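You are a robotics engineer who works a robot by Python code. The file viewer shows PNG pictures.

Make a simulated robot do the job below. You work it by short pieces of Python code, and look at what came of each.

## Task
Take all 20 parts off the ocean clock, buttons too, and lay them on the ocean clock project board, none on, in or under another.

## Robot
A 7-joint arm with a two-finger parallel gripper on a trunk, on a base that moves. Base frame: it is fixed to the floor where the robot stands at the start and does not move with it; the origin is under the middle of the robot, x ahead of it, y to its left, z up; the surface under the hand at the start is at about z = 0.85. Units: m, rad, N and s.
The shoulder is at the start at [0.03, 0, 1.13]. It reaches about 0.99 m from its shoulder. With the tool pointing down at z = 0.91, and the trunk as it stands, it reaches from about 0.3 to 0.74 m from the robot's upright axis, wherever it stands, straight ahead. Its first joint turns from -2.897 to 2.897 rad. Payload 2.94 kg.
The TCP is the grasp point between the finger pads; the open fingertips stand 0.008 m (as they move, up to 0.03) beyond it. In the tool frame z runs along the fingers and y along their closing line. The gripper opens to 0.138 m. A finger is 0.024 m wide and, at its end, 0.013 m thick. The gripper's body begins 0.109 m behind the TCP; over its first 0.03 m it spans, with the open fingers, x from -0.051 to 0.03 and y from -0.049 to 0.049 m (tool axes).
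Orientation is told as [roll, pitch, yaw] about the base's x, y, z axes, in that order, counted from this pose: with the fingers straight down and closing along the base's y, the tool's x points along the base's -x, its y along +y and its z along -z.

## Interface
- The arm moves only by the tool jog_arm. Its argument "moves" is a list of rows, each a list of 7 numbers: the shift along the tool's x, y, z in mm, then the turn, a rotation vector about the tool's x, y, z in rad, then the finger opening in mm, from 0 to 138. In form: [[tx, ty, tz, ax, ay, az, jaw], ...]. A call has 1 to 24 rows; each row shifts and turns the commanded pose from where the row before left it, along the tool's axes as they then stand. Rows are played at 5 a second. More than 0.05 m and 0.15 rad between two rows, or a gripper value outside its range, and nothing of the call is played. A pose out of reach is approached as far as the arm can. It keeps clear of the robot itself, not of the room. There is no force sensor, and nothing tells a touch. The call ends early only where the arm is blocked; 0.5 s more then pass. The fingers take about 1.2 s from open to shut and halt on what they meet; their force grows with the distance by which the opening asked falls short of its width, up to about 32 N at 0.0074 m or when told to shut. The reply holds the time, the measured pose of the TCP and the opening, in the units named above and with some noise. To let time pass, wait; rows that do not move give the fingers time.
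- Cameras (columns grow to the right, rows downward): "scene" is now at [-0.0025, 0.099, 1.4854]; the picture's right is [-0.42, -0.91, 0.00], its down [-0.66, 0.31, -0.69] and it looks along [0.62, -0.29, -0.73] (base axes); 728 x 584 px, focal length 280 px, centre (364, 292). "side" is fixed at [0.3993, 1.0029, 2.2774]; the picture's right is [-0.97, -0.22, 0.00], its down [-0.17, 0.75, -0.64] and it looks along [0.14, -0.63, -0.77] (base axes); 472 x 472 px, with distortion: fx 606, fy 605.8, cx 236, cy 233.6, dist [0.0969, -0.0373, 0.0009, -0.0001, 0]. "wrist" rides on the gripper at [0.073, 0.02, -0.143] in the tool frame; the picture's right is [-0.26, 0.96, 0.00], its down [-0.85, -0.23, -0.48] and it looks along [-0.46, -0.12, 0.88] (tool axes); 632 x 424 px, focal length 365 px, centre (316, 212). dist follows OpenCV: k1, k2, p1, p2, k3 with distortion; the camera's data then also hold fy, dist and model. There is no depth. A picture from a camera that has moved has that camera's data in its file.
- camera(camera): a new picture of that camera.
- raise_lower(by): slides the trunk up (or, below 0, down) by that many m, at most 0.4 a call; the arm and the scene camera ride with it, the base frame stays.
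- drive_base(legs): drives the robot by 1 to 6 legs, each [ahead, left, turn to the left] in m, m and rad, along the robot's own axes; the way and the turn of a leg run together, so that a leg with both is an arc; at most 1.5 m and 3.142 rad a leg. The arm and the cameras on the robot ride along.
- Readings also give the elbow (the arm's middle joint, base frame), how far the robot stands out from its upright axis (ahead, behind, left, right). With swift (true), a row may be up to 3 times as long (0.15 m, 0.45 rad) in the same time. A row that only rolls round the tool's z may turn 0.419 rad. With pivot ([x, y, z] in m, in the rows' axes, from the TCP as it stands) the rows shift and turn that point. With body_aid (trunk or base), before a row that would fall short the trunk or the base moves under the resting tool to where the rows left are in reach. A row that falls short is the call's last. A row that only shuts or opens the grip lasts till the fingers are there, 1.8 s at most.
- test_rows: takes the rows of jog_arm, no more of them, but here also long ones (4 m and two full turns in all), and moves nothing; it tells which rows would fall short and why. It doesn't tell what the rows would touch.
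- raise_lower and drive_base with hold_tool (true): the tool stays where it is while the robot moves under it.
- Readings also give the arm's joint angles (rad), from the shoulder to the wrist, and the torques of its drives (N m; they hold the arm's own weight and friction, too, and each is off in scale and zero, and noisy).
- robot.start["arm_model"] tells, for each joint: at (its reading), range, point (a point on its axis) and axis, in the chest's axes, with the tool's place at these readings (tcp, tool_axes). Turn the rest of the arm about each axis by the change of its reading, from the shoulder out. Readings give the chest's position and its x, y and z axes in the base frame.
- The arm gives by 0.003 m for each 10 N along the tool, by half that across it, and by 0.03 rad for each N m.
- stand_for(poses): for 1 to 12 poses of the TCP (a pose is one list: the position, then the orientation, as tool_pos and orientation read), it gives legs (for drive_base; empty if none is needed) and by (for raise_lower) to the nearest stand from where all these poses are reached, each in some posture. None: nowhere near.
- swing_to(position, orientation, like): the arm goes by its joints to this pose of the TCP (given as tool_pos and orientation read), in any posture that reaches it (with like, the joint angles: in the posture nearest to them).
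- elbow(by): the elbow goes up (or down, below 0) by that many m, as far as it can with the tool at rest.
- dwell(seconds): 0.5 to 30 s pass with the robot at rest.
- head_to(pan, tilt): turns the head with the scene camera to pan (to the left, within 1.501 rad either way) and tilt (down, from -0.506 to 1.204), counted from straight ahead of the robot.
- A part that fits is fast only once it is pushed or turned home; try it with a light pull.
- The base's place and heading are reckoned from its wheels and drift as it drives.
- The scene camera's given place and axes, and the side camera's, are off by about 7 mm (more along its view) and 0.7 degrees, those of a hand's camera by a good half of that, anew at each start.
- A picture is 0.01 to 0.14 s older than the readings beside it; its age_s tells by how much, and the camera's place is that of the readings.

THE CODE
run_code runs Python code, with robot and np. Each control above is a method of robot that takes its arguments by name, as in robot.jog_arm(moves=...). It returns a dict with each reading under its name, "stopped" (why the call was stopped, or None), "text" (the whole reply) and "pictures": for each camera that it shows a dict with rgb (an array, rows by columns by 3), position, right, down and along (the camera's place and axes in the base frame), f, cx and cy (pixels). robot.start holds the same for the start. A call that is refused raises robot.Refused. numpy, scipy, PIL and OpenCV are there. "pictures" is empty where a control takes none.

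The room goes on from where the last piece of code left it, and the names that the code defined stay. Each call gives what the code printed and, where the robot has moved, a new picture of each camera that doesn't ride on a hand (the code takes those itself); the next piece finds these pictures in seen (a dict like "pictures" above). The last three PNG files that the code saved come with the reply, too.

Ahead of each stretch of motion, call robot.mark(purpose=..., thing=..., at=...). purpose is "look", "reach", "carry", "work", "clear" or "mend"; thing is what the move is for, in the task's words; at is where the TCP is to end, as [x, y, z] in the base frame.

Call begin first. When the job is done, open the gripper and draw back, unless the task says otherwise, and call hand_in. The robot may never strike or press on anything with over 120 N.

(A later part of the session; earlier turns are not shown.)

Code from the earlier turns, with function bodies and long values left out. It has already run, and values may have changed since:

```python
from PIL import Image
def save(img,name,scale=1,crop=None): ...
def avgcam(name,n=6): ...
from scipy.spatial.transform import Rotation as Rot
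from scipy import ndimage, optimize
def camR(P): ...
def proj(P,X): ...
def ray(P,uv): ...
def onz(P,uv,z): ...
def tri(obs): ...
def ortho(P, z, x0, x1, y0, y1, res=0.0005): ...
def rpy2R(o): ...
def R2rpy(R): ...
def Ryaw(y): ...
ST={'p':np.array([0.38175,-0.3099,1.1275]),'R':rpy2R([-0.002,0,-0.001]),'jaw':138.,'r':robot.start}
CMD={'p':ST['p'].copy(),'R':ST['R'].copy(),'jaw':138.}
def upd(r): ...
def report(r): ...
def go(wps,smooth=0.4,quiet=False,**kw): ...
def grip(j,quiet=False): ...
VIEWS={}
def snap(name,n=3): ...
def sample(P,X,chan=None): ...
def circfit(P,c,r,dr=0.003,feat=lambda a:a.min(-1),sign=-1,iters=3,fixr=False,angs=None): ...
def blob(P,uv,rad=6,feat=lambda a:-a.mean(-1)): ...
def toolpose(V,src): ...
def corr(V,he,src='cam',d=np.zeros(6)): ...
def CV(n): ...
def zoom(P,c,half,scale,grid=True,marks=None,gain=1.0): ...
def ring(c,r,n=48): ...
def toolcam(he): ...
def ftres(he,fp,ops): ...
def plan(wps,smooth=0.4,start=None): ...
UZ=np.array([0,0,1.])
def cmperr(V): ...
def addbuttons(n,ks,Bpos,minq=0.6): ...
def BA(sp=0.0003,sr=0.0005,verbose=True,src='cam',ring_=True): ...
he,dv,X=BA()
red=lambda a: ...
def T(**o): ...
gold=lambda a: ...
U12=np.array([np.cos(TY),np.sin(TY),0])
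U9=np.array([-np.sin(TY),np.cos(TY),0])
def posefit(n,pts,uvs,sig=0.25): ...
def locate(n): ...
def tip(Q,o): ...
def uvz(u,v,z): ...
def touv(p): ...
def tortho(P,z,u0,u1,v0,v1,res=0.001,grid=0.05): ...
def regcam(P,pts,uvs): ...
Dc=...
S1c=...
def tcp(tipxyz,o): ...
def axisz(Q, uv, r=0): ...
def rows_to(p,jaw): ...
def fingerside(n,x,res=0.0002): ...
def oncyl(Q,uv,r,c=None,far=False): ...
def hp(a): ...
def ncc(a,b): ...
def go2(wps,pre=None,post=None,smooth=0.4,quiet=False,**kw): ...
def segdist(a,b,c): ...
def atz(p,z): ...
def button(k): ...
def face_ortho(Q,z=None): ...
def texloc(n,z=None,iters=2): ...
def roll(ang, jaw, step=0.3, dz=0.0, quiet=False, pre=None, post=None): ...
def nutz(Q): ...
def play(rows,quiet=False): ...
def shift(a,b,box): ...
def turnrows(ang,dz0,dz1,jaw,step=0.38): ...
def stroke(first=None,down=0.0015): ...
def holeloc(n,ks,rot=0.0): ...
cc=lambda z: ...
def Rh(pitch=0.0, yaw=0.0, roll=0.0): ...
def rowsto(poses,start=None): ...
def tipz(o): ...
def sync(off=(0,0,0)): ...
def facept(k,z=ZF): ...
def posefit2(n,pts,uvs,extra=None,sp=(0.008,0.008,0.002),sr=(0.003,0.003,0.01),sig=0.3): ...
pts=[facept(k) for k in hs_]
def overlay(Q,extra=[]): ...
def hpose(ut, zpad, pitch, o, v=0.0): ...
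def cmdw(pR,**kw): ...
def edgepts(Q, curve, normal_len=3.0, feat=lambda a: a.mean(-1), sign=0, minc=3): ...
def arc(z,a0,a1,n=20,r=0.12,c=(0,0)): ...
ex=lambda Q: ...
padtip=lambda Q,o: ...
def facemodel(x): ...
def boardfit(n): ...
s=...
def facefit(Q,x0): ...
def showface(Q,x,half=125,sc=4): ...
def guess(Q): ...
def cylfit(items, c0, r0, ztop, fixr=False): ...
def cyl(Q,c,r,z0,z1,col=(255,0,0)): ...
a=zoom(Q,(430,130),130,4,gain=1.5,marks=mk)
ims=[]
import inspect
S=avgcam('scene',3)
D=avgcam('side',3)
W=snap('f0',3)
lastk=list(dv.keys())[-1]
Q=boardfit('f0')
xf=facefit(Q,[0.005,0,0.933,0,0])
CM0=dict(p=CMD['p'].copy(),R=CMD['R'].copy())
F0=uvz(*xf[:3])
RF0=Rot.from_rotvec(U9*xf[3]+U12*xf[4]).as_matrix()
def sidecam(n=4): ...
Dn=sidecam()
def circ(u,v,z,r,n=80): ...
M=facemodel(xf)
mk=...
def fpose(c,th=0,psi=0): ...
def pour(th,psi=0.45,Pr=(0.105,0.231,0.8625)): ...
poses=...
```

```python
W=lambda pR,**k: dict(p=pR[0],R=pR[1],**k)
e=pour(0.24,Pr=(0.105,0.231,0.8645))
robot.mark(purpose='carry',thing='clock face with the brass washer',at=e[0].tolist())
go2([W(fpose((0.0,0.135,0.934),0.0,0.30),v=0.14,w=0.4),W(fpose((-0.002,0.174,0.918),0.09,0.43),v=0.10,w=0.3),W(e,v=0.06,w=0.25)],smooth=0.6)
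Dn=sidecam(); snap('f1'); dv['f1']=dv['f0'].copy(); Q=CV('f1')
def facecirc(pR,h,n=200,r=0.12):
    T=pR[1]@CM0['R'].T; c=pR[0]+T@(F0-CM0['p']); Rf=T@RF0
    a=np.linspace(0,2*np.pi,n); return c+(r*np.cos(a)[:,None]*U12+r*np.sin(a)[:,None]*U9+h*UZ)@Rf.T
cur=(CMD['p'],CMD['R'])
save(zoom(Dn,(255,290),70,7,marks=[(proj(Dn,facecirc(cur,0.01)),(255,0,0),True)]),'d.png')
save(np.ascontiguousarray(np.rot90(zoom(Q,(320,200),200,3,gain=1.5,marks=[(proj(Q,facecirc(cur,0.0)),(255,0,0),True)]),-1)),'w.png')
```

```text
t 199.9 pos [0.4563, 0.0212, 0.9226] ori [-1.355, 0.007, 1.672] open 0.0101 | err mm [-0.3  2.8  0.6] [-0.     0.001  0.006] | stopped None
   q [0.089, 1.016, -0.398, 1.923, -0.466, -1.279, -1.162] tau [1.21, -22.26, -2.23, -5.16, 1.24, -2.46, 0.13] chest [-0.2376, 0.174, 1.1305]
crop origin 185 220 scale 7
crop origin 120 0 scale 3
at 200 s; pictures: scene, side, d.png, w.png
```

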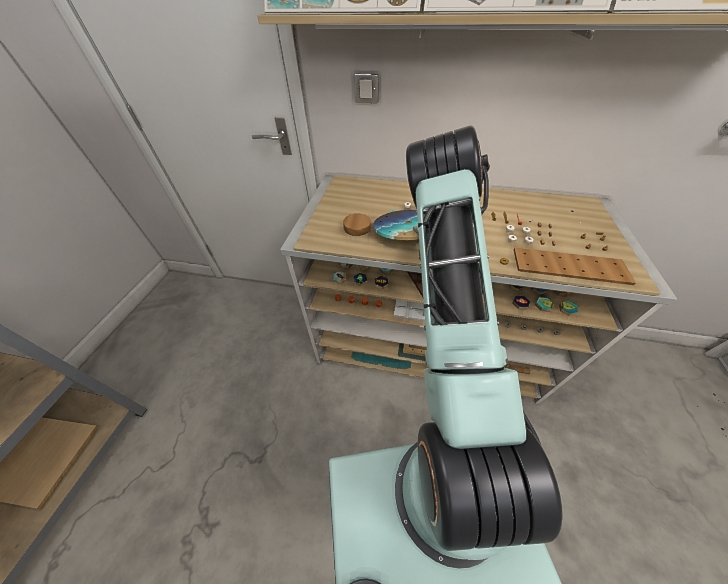

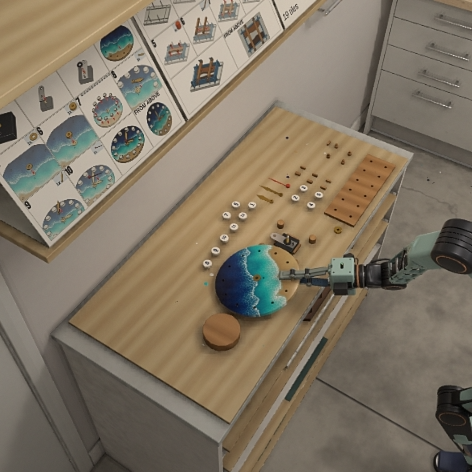

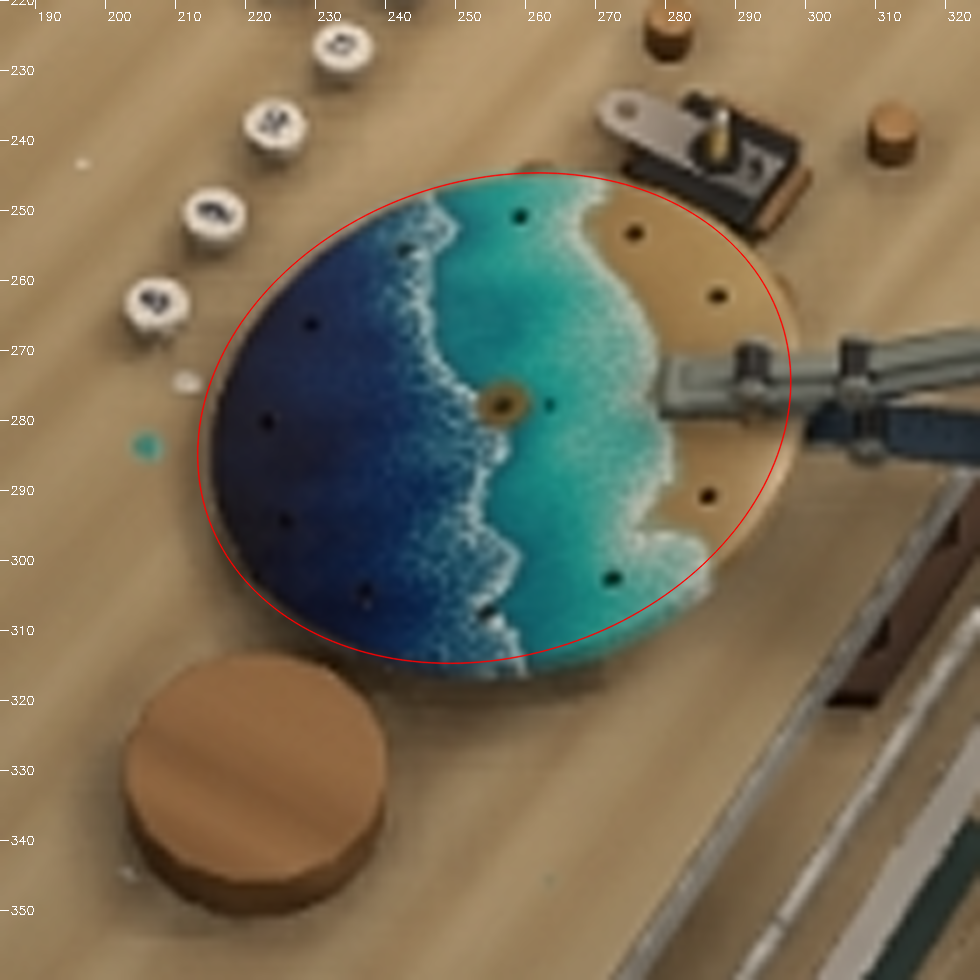

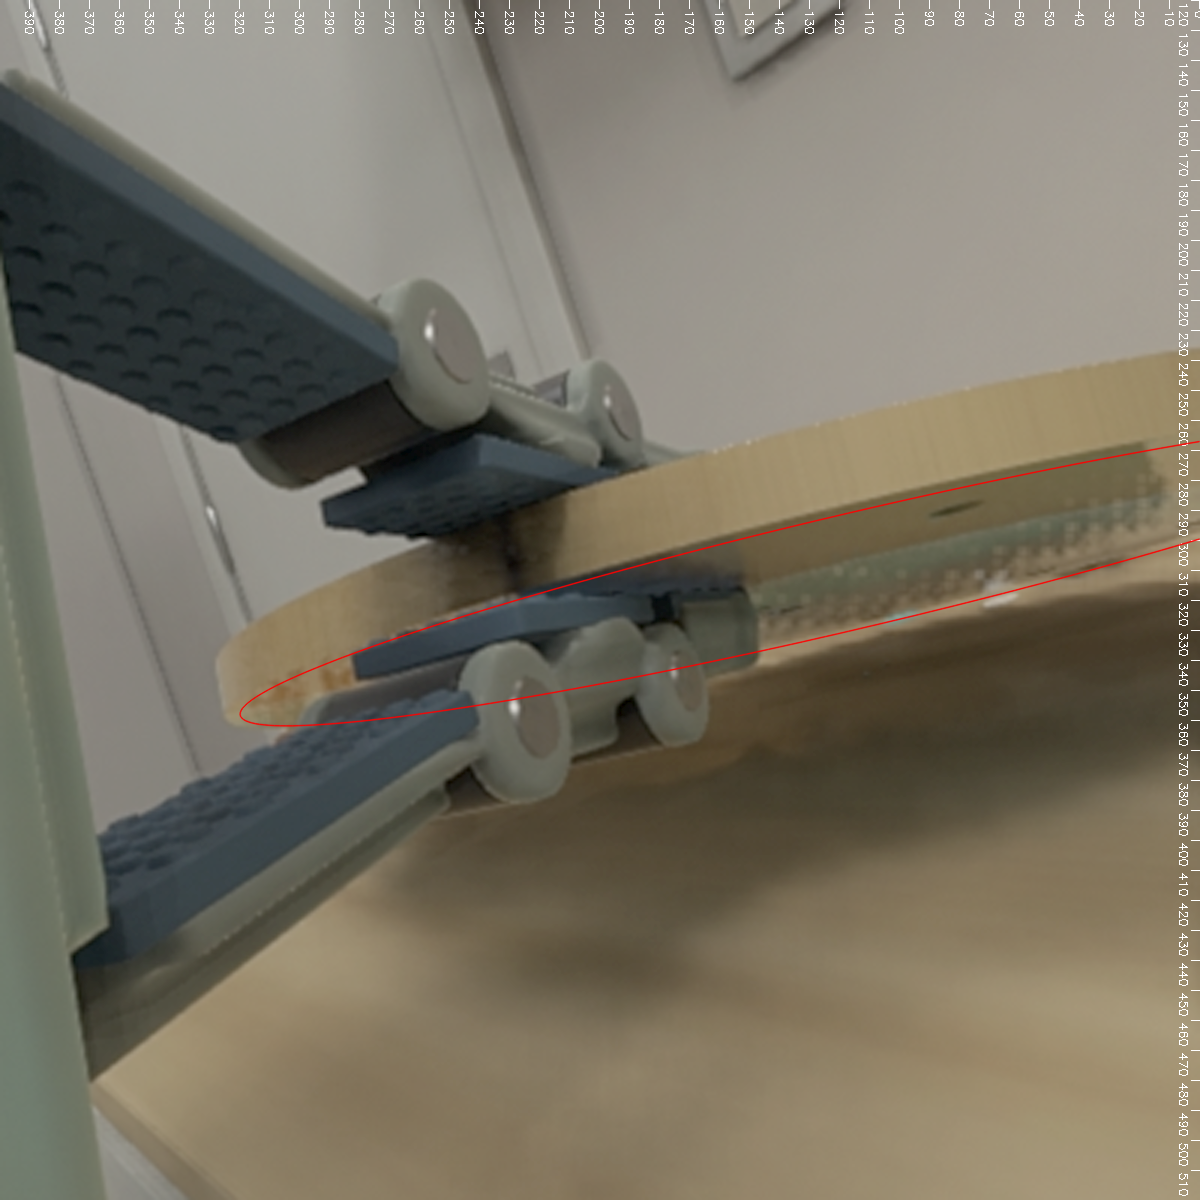

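```python
e=pour(0.46,Pr=(0.107,0.231,0.8635))
robot.mark(purpose='work',thing='brass washer: slide it off the tipped face onto the board',at=e[0].tolist())
go2([W(pour(0.35,Pr=(0.106,0.231,0.864)),w=0.14),W(e,w=0.10)],smooth=0.4)
ims=[]
for i in range(2):
    Dn=sidecam(2); ims.append(zoom(Dn,(240,285),55,5))
save(np.hstack(ims),'d.png')
```

```text
t 202.8 pos [0.4734, 0.0213, 0.9667] ori [-1.142, 0.013, 1.672] open 0.0101 | err mm [-2.7  1.9  0.6] [-0.005 -0.007  0.004] | stopped None
   q [0.03, 0.812, -0.454, 1.883, -0.707, -0.888, -0.953] tau [1.35, -20.98, -1.78, -7.5, 1.42, -1.94, 0.14] chest [-0.2377, 0.1741, 1.1305]
crop origin 185 230 scale 5
crop origin 185 230 scale 5
at 203 s; pictures: scene, side, d.png
```

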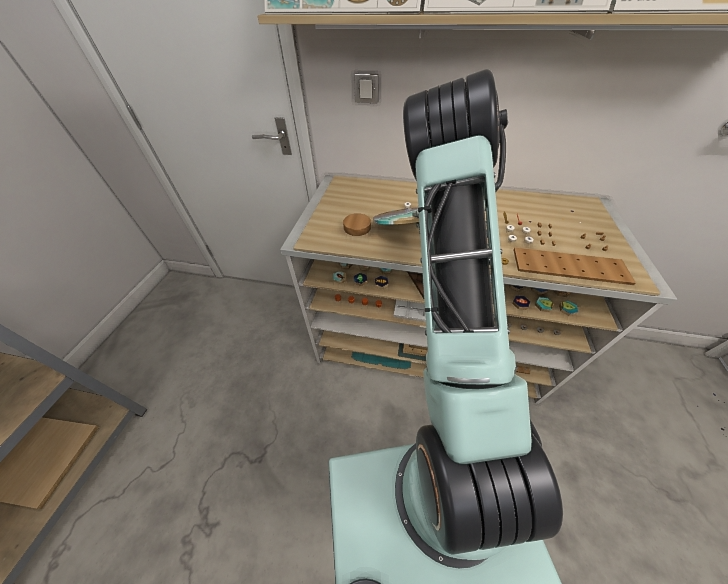

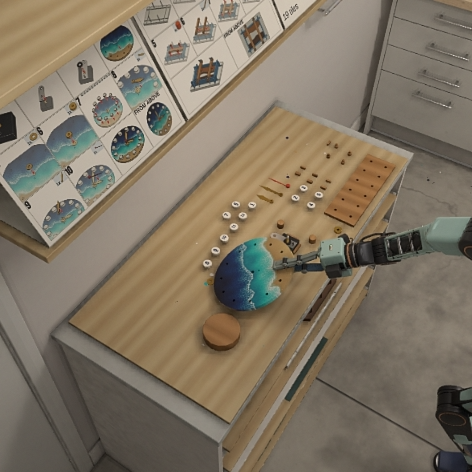

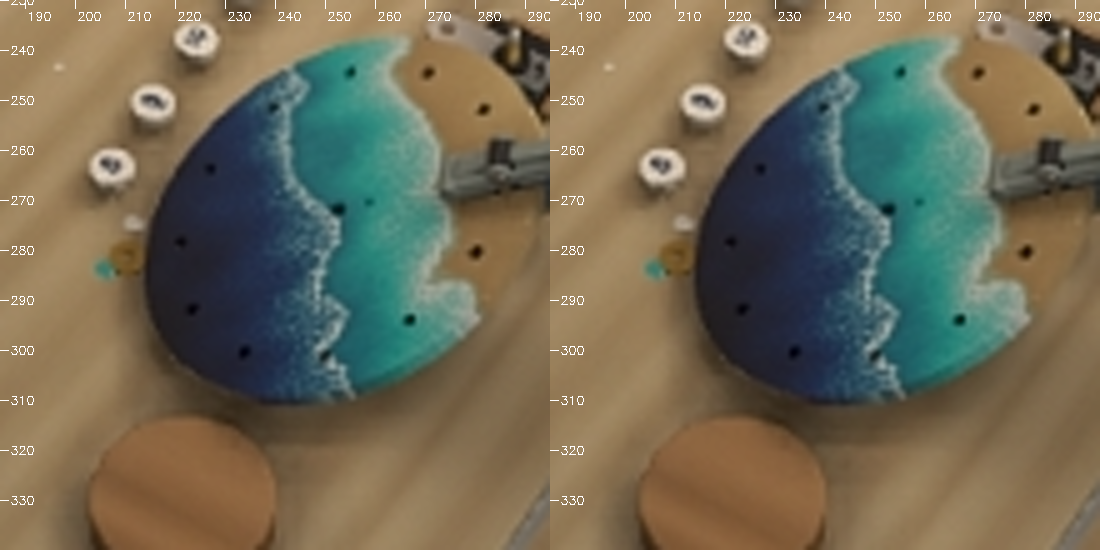

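```python
e=fpose((-0.099,0.189,0.877),0,0)
robot.mark(purpose='carry',thing='clock face',at=fpose((-0.099,0.189,0.86),0,0)[0].tolist())
go2([W(pour(0.43,Pr=(0.089,0.221,0.8655)),v=0.08,w=0.3),W(fpose((-0.05,0.184,0.905),0.17,0.2),v=0.14,w=0.5),W(fpose((-0.095,0.189,0.893),0.02,0.02),v=0.12,w=0.45),W(e,v=0.06,w=0.3)],smooth=0.6)
Dn=sidecam(); snap('f2'); dv['f2']=dv['f0'].copy(); Q=CV('f2')
cur=(CMD['p'],CMD['R'])
save(zoom(Dn,(265,295),75,7,marks=[(proj(Dn,facecirc(cur,0.01)),(255,0,0),True)]),'d.png')
edge=np.linspace(uvz(-0.154,0.05,0.86),uvz(-0.154,0.5,0.86),20)
save(np.ascontiguousarray(np.rot90(zoom(Q,(330,200),200,3,gain=1.5,marks=[(proj(Q,facecirc(cur,0.0)),(255,0,0),True),(proj(Q,edge),(0,255,0),False)]),-1)),'w.png')
print(padtip(Q,10.1))
```

```text
t 206.1 pos [0.3667, 0.1041, 0.8815] ori [-1.598, 0.007, 1.223] open 0.0101 | err mm [-2.1 -0.4 -0.9] [-0.002 -0.002  0.008] | stopped None
   q [-0.202, 1.22, -0.12, 2.11, 0.517, -1.703, -1.388] tau [1.93, -19.94, -1.74, -1.52, 0.81, -2.75, 0.1] chest [-0.2377, 0.1741, 1.1305]
crop origin 190 220 scale 7
crop origin 130 0 scale 3
[-0.166   0.1871  0.8753]
at 206 s; pictures: scene, side, d.png, w.png
```

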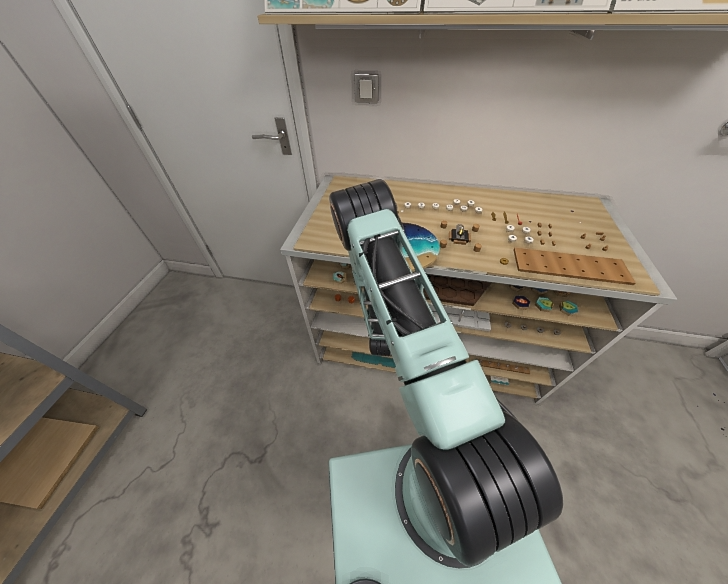

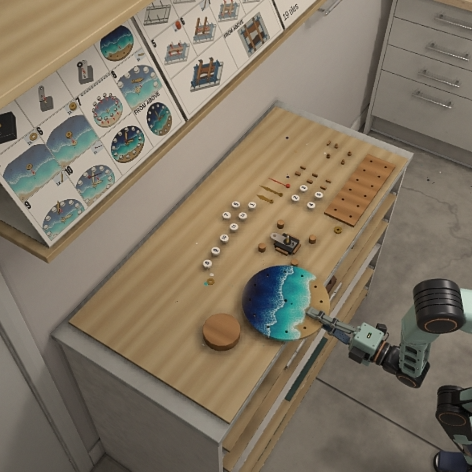

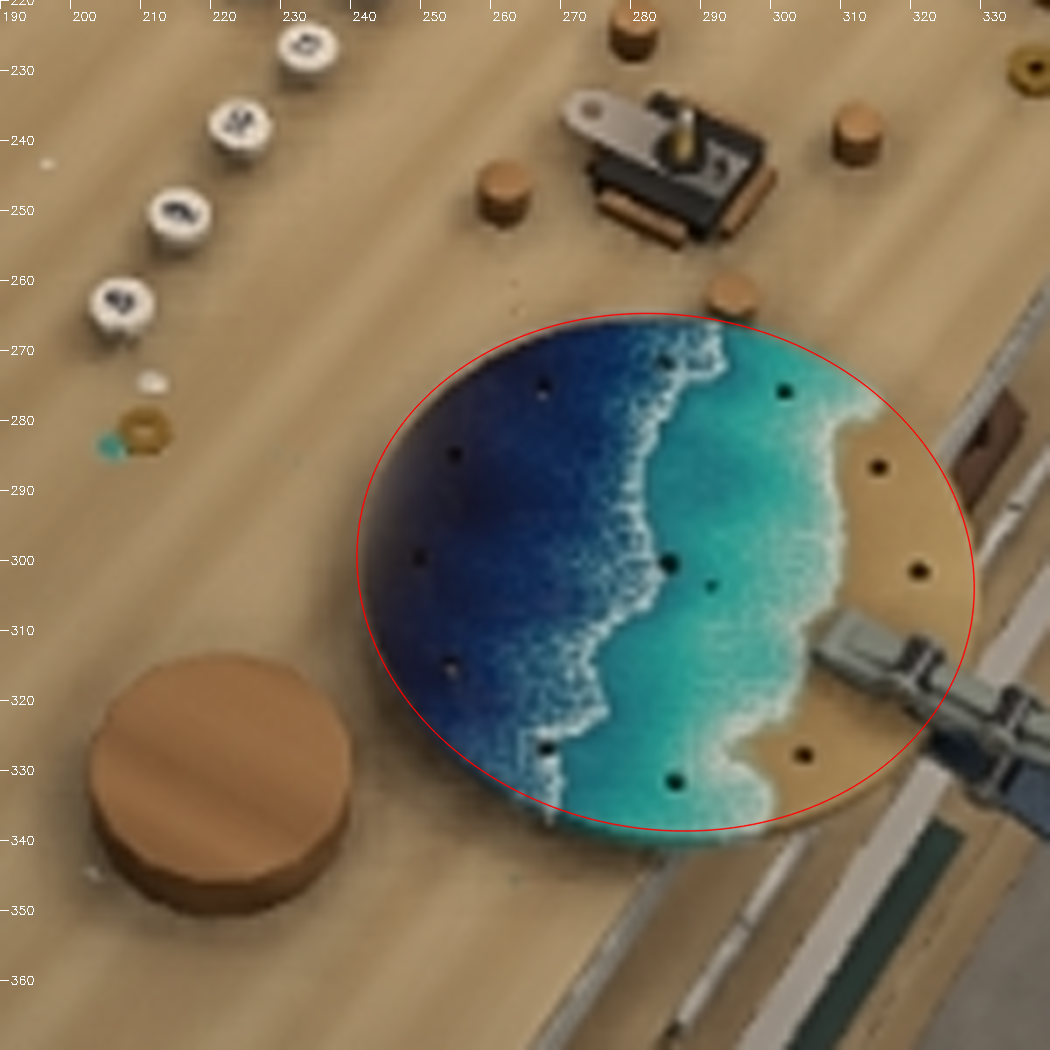

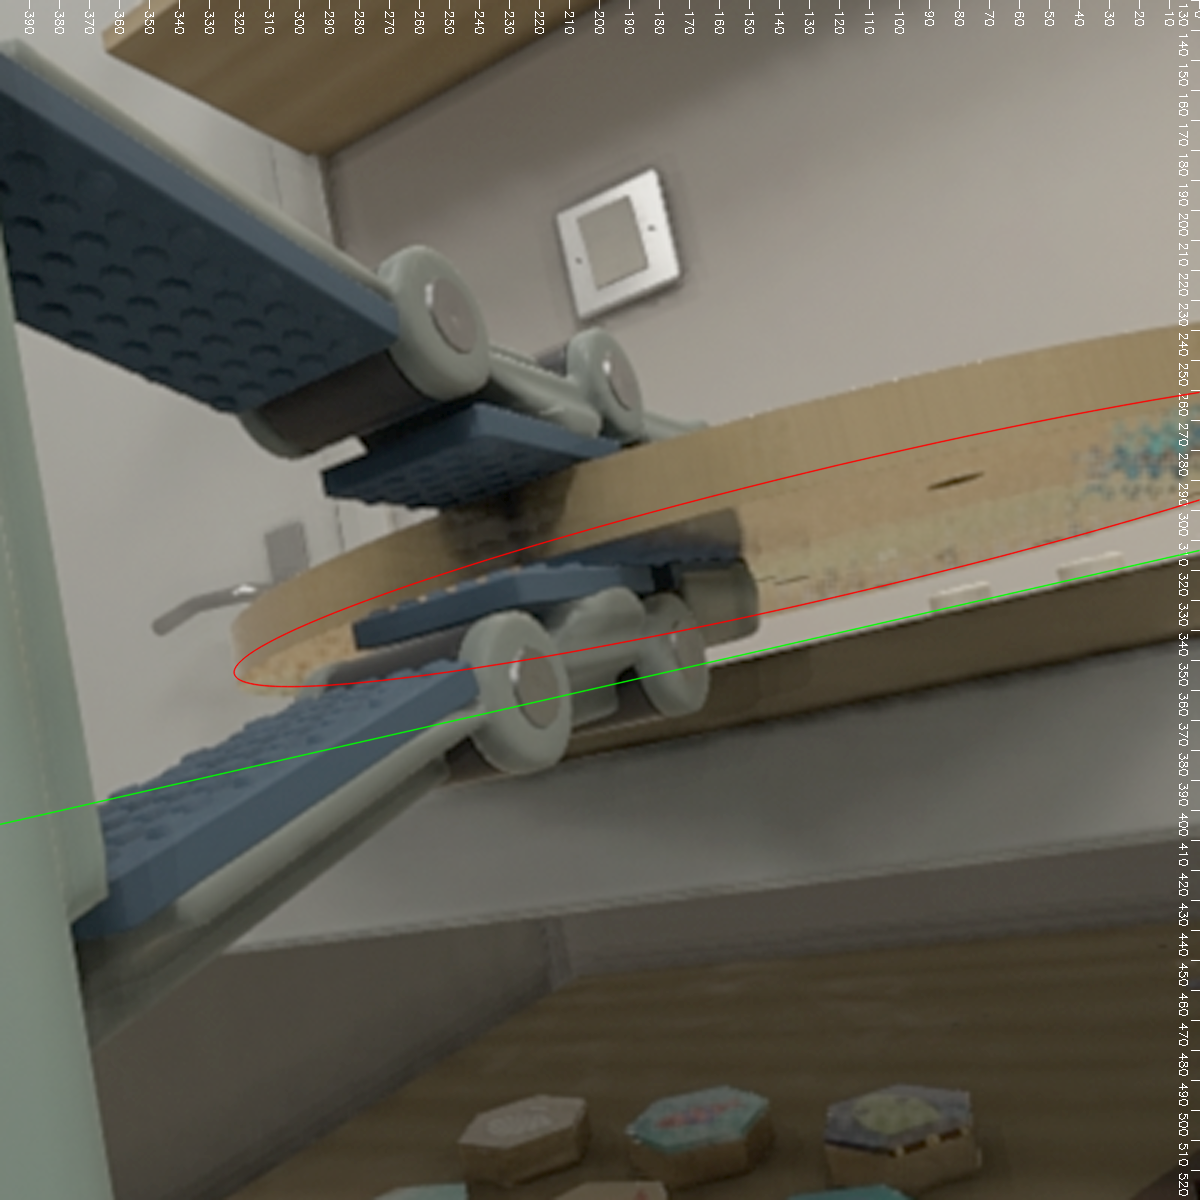

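```python
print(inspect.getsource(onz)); 
g=Dn['rgb'].astype(float).sum(2)
def darkc(g,c,h=3):
    x0,y0=int(c[0])-h,int(c[1])-h; a=g[y0:y0+2*h+1,x0:x0+2*h+1]; w=np.clip(np.percentile(a,40)-a,0,None); Y,Xx=np.mgrid[:2*h+1,:2*h+1]
    return np.array([x0+0.5+(w*Xx).sum()/w.sum(),y0+0.5+(w*Y).sum()/w.sum()])
hs=[darkc(g,c) for c in [(285.6,300.5),(302,276),(315.5,286.7),(321.3,301.5),(304.8,327.8),(286.4,331.6),(268,327),(255,285),(250,299.5)]]
pts=np.array([touv(onz(Dn,h,0.8853)) for h in hs]); print(pts.round(4))
s=optimize.least_squares(lambda x:np.hypot(pts[1:,0]-x[0],pts[1:,1]-x[1])-x[2],[-0.1,0.19,0.1]); print(s.x)
for nm,px,z in [('post LF',(294.6,262.7),0.88),('post LB',(261.9,245.9),0.88),('post RF',(312.3,237.5),0.88),('puck',(221.5,329.3),0.886),('washer',(210.5,281.6),0.861)]: print(nm,touv(onz(Dn,px,z)).round(4))
```

```text
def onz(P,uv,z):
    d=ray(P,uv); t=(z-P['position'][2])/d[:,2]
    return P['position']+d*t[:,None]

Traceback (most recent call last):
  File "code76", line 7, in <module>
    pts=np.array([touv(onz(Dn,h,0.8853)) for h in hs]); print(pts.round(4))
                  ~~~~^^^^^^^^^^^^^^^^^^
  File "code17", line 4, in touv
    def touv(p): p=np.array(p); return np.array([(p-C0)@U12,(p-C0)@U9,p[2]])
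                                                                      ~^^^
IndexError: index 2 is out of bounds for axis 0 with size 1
at 206 s; pictures: none, as the robot has not moved
```

```python
oz=lambda P,px,z: touv(onz(P,np.array(px,float),z)[0])
pts=np.array([oz(Dn,h,0.8853) for h in hs]); print(pts.round(4))
s=optimize.least_squares(lambda x:np.hypot(pts[1:,0]-x[0],pts[1:,1]-x[1])-x[2],[-0.1,0.19,0.1]); print(s.x)
for nm,px,z in [('post LF',(294.6,262.7),0.88),('post LB',(261.9,245.9),0.88),('post RF',(312.3,237.5),0.88),('puck',(221.5,329.3),0.886),('washer',(210.5,281.6),0.861)]: print(nm,oz(Dn,px,z).round(4))
```

```text
[[-0.1012  0.1883  0.8853]
 [-0.098   0.091   0.8853]
 [-0.1477  0.1032  0.8853]
 [-0.184   0.1385  0.8853]
 [-0.1859  0.2353  0.8853]
 [-0.1506  0.2728  0.8853]
 [-0.1051  0.2866  0.8853]
 [-0.0073  0.1922  0.8853]
 [-0.02    0.239   0.8853]]
[-0.1025  0.1888  0.0966]
post LF [-0.0567  0.058   0.88  ]
post LB [0.0544 0.0565 0.88  ]
post RF [-0.0547 -0.0533  0.88  ]
puck [-0.0047  0.3597  0.886 ]
washer [0.1167 0.2348 0.861 ]
at 206 s; pictures: none, as the robot has not moved
```

```python
p=CMD['p']+U9*0.0012+U12*0.001-UZ*0.0148
robot.mark(purpose='carry',thing='clock face',at=p.tolist())
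go2([dict(p=p,v=0.03)],post=20)
snap('f3'); dv['f3']=dv['f0'].copy(); Q=CV('f3'); Dn=sidecam()
print(padtip(Q,20))
save(np.ascontiguousarray(np.rot90(zoom(Q,(330,200),200,3,gain=1.5,marks=[(proj(Q,circ(-0.1015,0.19,0.86,0.12,200)),(255,0,0),True),(proj(Q,edge),(0,255,0),False)]),-1)),'w.png')
save(zoom(Dn,(265,295),75,7,marks=[(proj(Dn,circ(-0.1015,0.19,0.87,0.12,200)),(255,0,0),True)]),'d.png')
```

```text
t 208.1 pos [0.368, 0.105, 0.8681] ori [-1.598, 0.007, 1.223] open 0.0198 | err mm [-2.1 -0.3  0.5] [-0.002 -0.002  0.008] | stopped None
   q [-0.202, 1.262, -0.117, 2.073, 0.522, -1.709, -1.386] tau [1.32, -17.78, -0.85, -0.87, 0.48, -1.68, 0.12] chest [-0.2379, 0.1741, 1.1305]
[-0.1637  0.1881  0.8554]
crop origin 130 0 scale 3
crop origin 190 220 scale 7
at 208 s; pictures: scene, side, w.png, d.png
```

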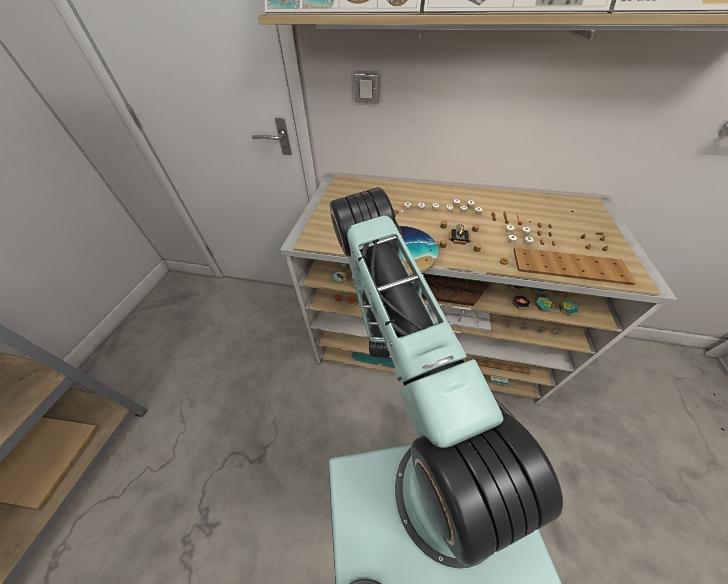

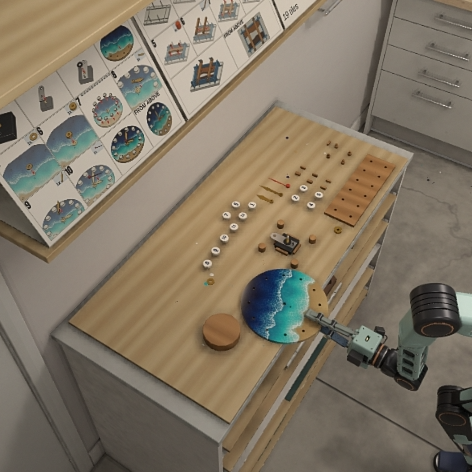

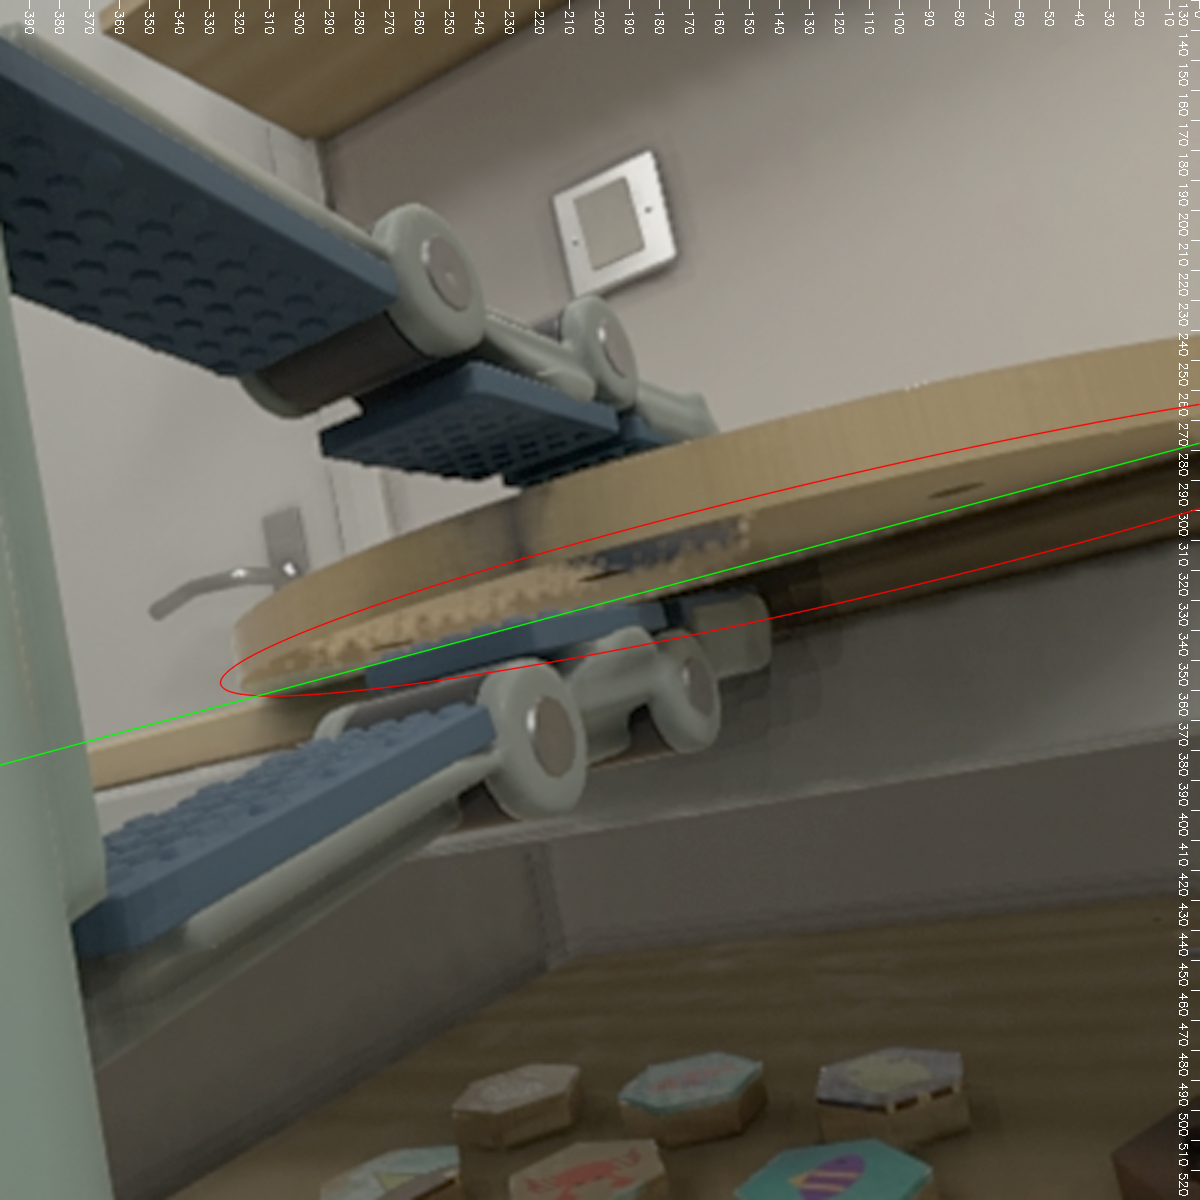

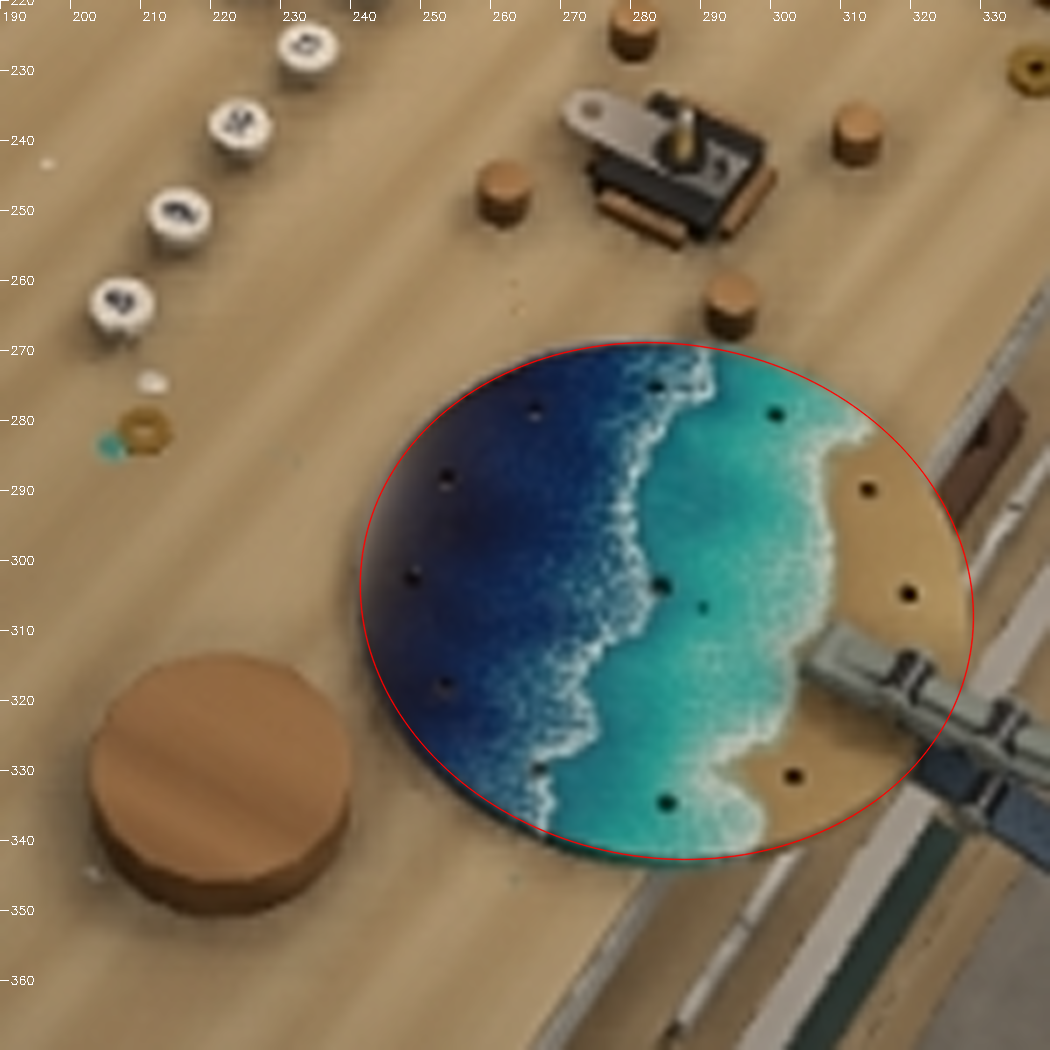

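```python
tip0=CMD['p']+CMD['R'][:,2]*0.0282; T0=np.array([-0.164,0.189,0.866])   # commanded / true place of the closed tips
Rp=Rot.from_rotvec(U9*0.16).as_matrix()@CMD['R']
def tp(u,v,z,R): return tip0+(uvz(u,v,z)-uvz(*T0))-R[:,2]*0.0282, R
R0=CMD['R'].copy()
a=tp(-0.229,0.189,0.8655,R0); b=tp(-0.232,0.190,0.875,Rp); c=tp(-0.1465,0.190,0.875,Rp)
print(robot.test_rows(moves=rowsto([a,b,c]))['text'])
print([j['range'] for j in robot.start['arm_model']['joints']] if 'joints' in robot.start['arm_model'] else robot.start['arm_model'])
```

```text
every row is in reach
{'at': [0.62273, 0.25604, -0.11833, 1.61408, 0.03124, 1.27322, -0.74613], 'range': [[-2.86234, 2.86234], [-1.46608, 2.05949], [-2.56563, 2.56563], [0.03491, 2.56563], [-2.86234, 2.86234], [-2.00713, 2.00713], [-3.00197, 3.00197]], 'point': [[0.03, 0.0, -0.14], [0.03, 0.0, 0.0], [0.0522, -0.016, 0.1045], [0.1284, -0.0756, 0.3397], [0.2151, -0.1543, 0.3395], [0.3822, -0.3088, 0.2697], [0.3822, -0.3088, 0.1997]], 'axis': [[0.0, 0.0, -1.0], [0.5832, 0.8123, 0.0], [0.2058, -0.1477, 0.9674], [0.6718, 0.7401, -0.0299], [0.702, -0.6491, -0.2932], [0.6789, 0.7343, -0.0001], [-0.0001, -0.0001, -1.0]], 'slides': [False, False, False, False, False, False, False], 'tcp': [0.3822, -0.3088, -0.0023], 'tool_axes': [[-1.0, 0.0001, 0.0001], [0.0001, 1.0, -0.0001], [-0.0001, -0.0001, -1.0]]}
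at 208 s; pictures: scene, side
```

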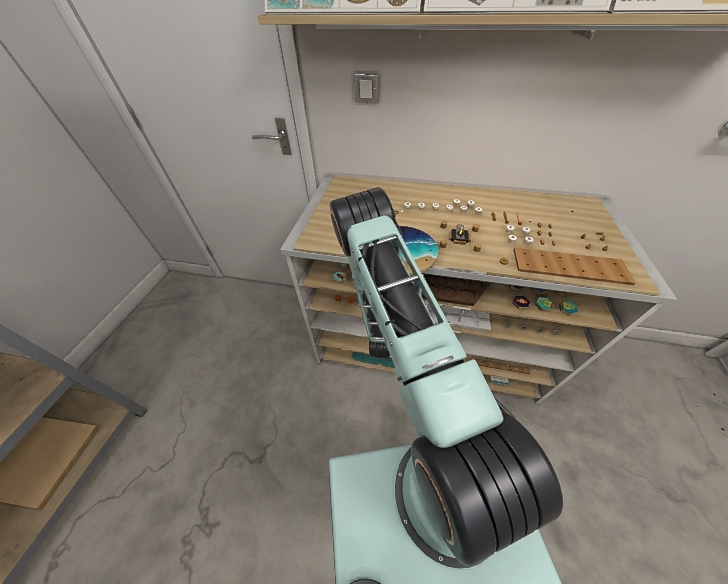

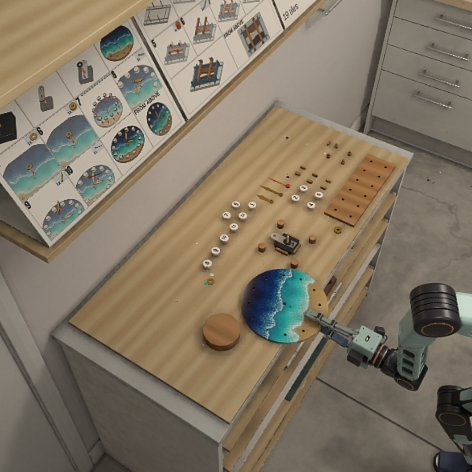

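```python
robot.mark(purpose='clear',thing='clock face',at=b[0].tolist())
Rm=Rot.from_rotvec(U9*0.07).as_matrix()@R0
a=tp(-0.231,0.189,0.8655,R0); a2=tp(-0.234,0.1895,0.870,Rm); b=tp(-0.230,0.190,0.875,Rp)
go2([W(a,v=0.10),W(a2,w=0.4),W(b,w=0.4,jaw=0)],smooth=0.4)
snap('f4'); dv['f4']=dv['f0'].copy(); Q=CV('f4'); Dn=sidecam()
print(touv(Q['P']+Q['R'][:,2]*0.0282))
save(np.ascontiguousarray(np.rot90(zoom(Q,(330,200),200,3,gain=1.5,marks=[(proj(Q,circ(-0.1005,0.19,0.87,0.12,200)),(255,0,0),True),(proj(Q,edge),(0,255,0),False)]),-1)),'w.png')
save(zoom(Dn,(290,305),65,8,marks=[(proj(Dn,circ(-0.1005,0.19,0.87,0.12,200)),(255,0,0),True),(proj(Dn,np.array([uvz(-0.22,0.19,0.888),uvz(-0.33,0.19,0.908)])),(0,255,0),False)]),'d.png')
```

```text
t 210.1 pos [0.3056, 0.1283, 0.8806] ori [-1.438, 0.005, 1.228] open 0.0 | err mm [-3.1 -0.5 -0.5] [-1.226 -1.021  1.089] | stopped None
   q [-0.276, 1.11, -0.094, 2.342, 0.56, -1.651, -1.339] tau [1.01, -16.3, -0.49, 0.48, 0.6, -1.64, 0.09] chest [-0.2382, 0.1746, 1.1312]
[-0.2306  0.1902  0.8745]
crop origin 130 0 scale 3
crop origin 225 240 scale 8
at 210 s; pictures: scene, side, w.png, d.png
```

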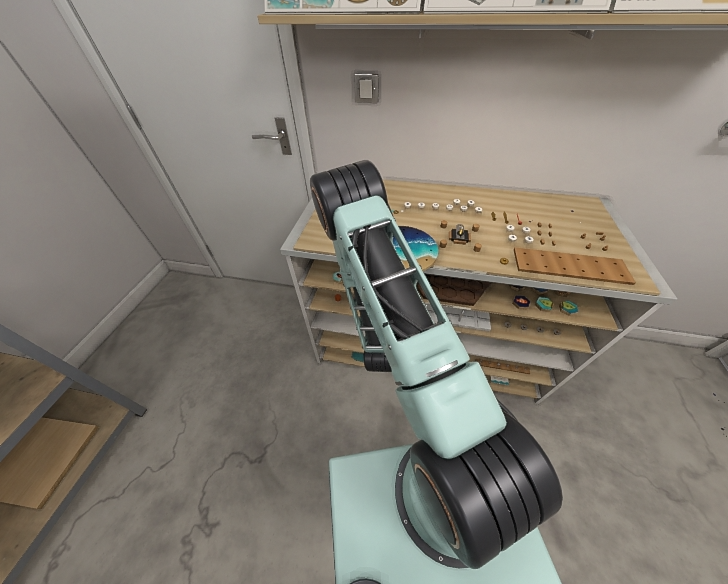

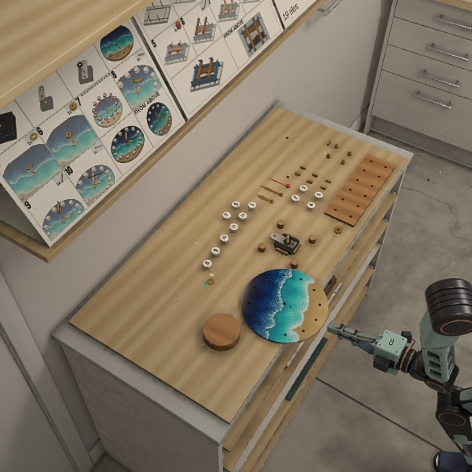

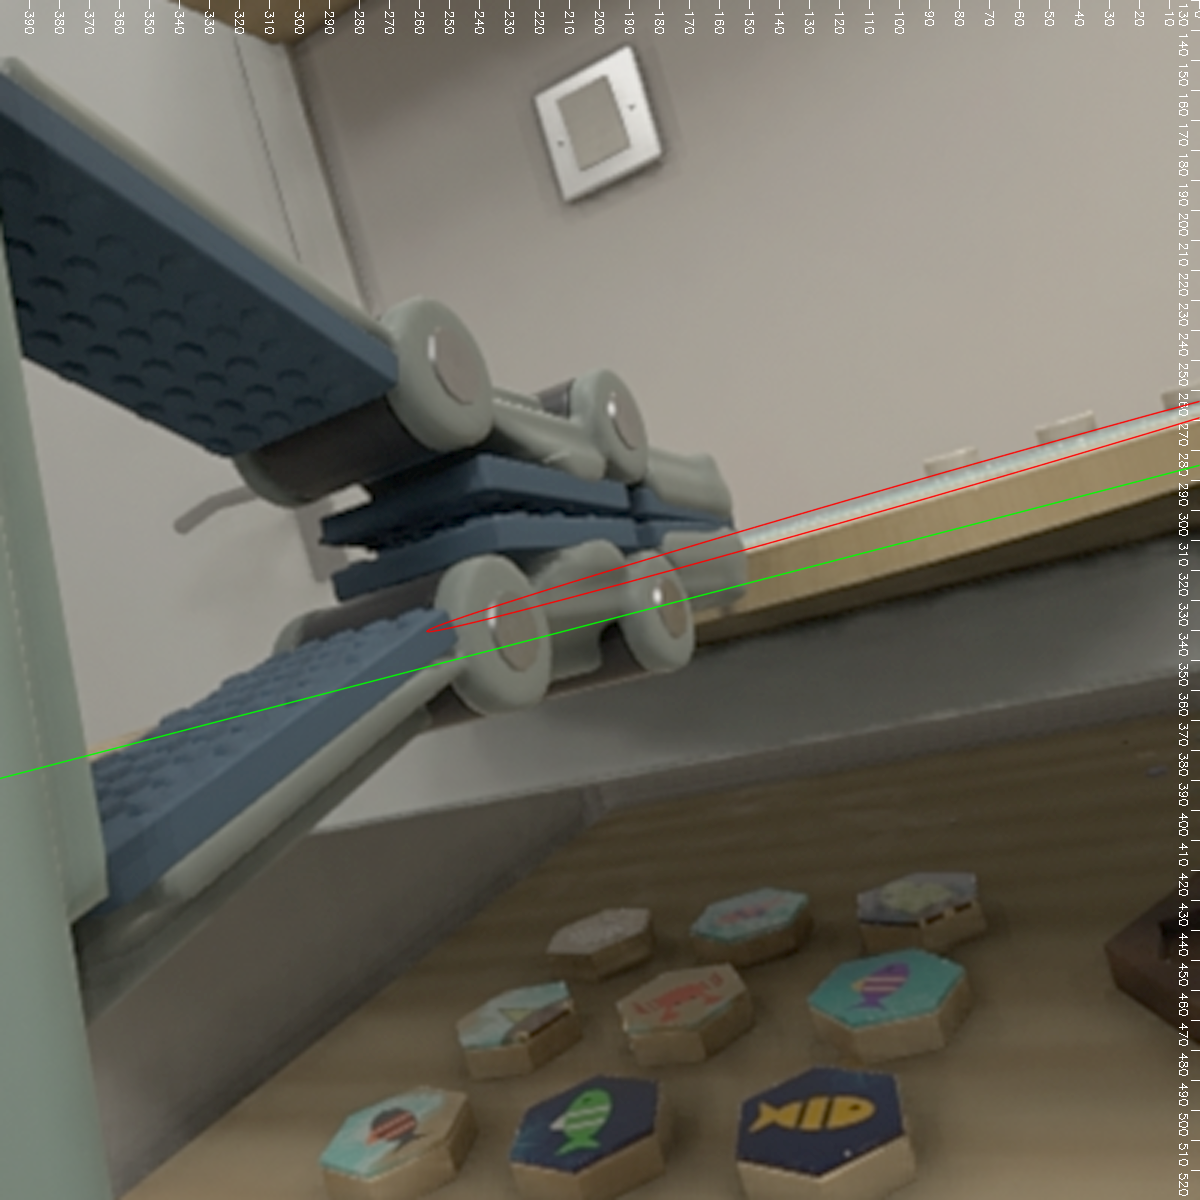

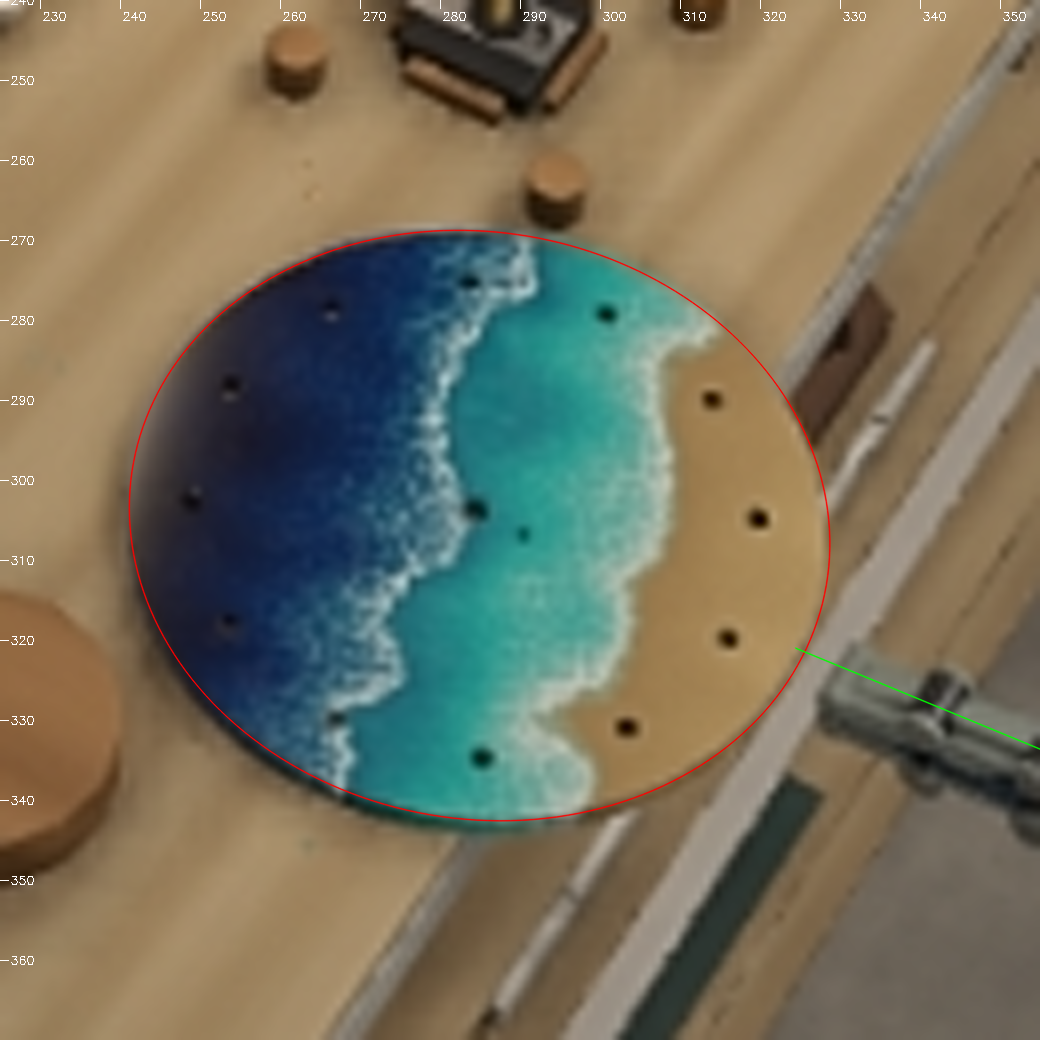

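```python
Rlev=R0.copy(); R0=np.diag([-1.,1.,-1.]); upd(ST['r']); report(ST['r']); VIEWS['f4']['tR']=ST['R'].copy()
used=set()
for n,f in list(globals().items()):
    if callable(f) and hasattr(f,'__code__'): used|=set(f.__code__.co_names)
print([n for n in ['W','S','D','M','e','a','b','c','g','s','T0','edge','Rp','Rm','tp','tip0','F0','cur','pts','hs','oz','circ','pour','fpose','mk','Q','p','xf','poses'] if n in used])
```

```text
t 210.1 pos [0.3056, 0.1283, 0.8806] ori [-1.438, 0.005, 1.228] open 0.0 | err mm [-3.1 -0.5 -0.5] [ 0.001 -0.003  0.012] | stopped None
   q [-0.276, 1.11, -0.094, 2.342, 0.56, -1.651, -1.339] tau [1.01, -16.3, -0.49, 0.48, 0.6, -1.64, 0.09] chest [-0.2382, 0.1746, 1.1312]
['T0', 'tip0', 'F0', 'fpose']
at 210 s; pictures: none, as the robot has not moved
```

```python
c=tp(-0.1475,0.190,0.8752,Rp)
robot.mark(purpose='work',thing='clock face: slide it wholly onto the board',at=c[0].tolist())
go2([W(c,v=0.055)],smooth=0.4)
snap('f5'); dv['f5']=dv['f0'].copy(); Q=CV('f5'); Dn=sidecam()
print(touv(Q['P']+Q['R'][:,2]*0.0282))
save(np.ascontiguousarray(np.rot90(zoom(Q,(330,200),200,3,gain=1.5,marks=[(proj(Q,circ(-0.027,0.19,0.87,0.12,200)),(255,0,0),True),(proj(Q,edge),(0,255,0),False)]),-1)),'w.png')
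save(zoom(Dn,(260,290),65,8,marks=[(proj(Dn,circ(-0.027,0.19,0.87,0.12,200)),(255,0,0),True)]),'d.png')
```

```text
t 212.5 pos [0.384, 0.0994, 0.8816] ori [-1.437, 0.007, 1.225] open 0.0 | err mm [-2.2 -1.   0.3] [-0.001 -0.001  0.009] | stopped None
   q [-0.215, 1.096, -0.164, 2.143, 0.459, -1.456, -1.403] tau [1.72, -17.58, -1.47, -1.82, 0.31, -1.43, 0.09] chest [-0.2382, 0.1747, 1.1312]
[-0.1481  0.1893  0.8751]
crop origin 130 0 scale 3
crop origin 195 225 scale 8
at 212 s; pictures: scene, side, w.png, d.png
```

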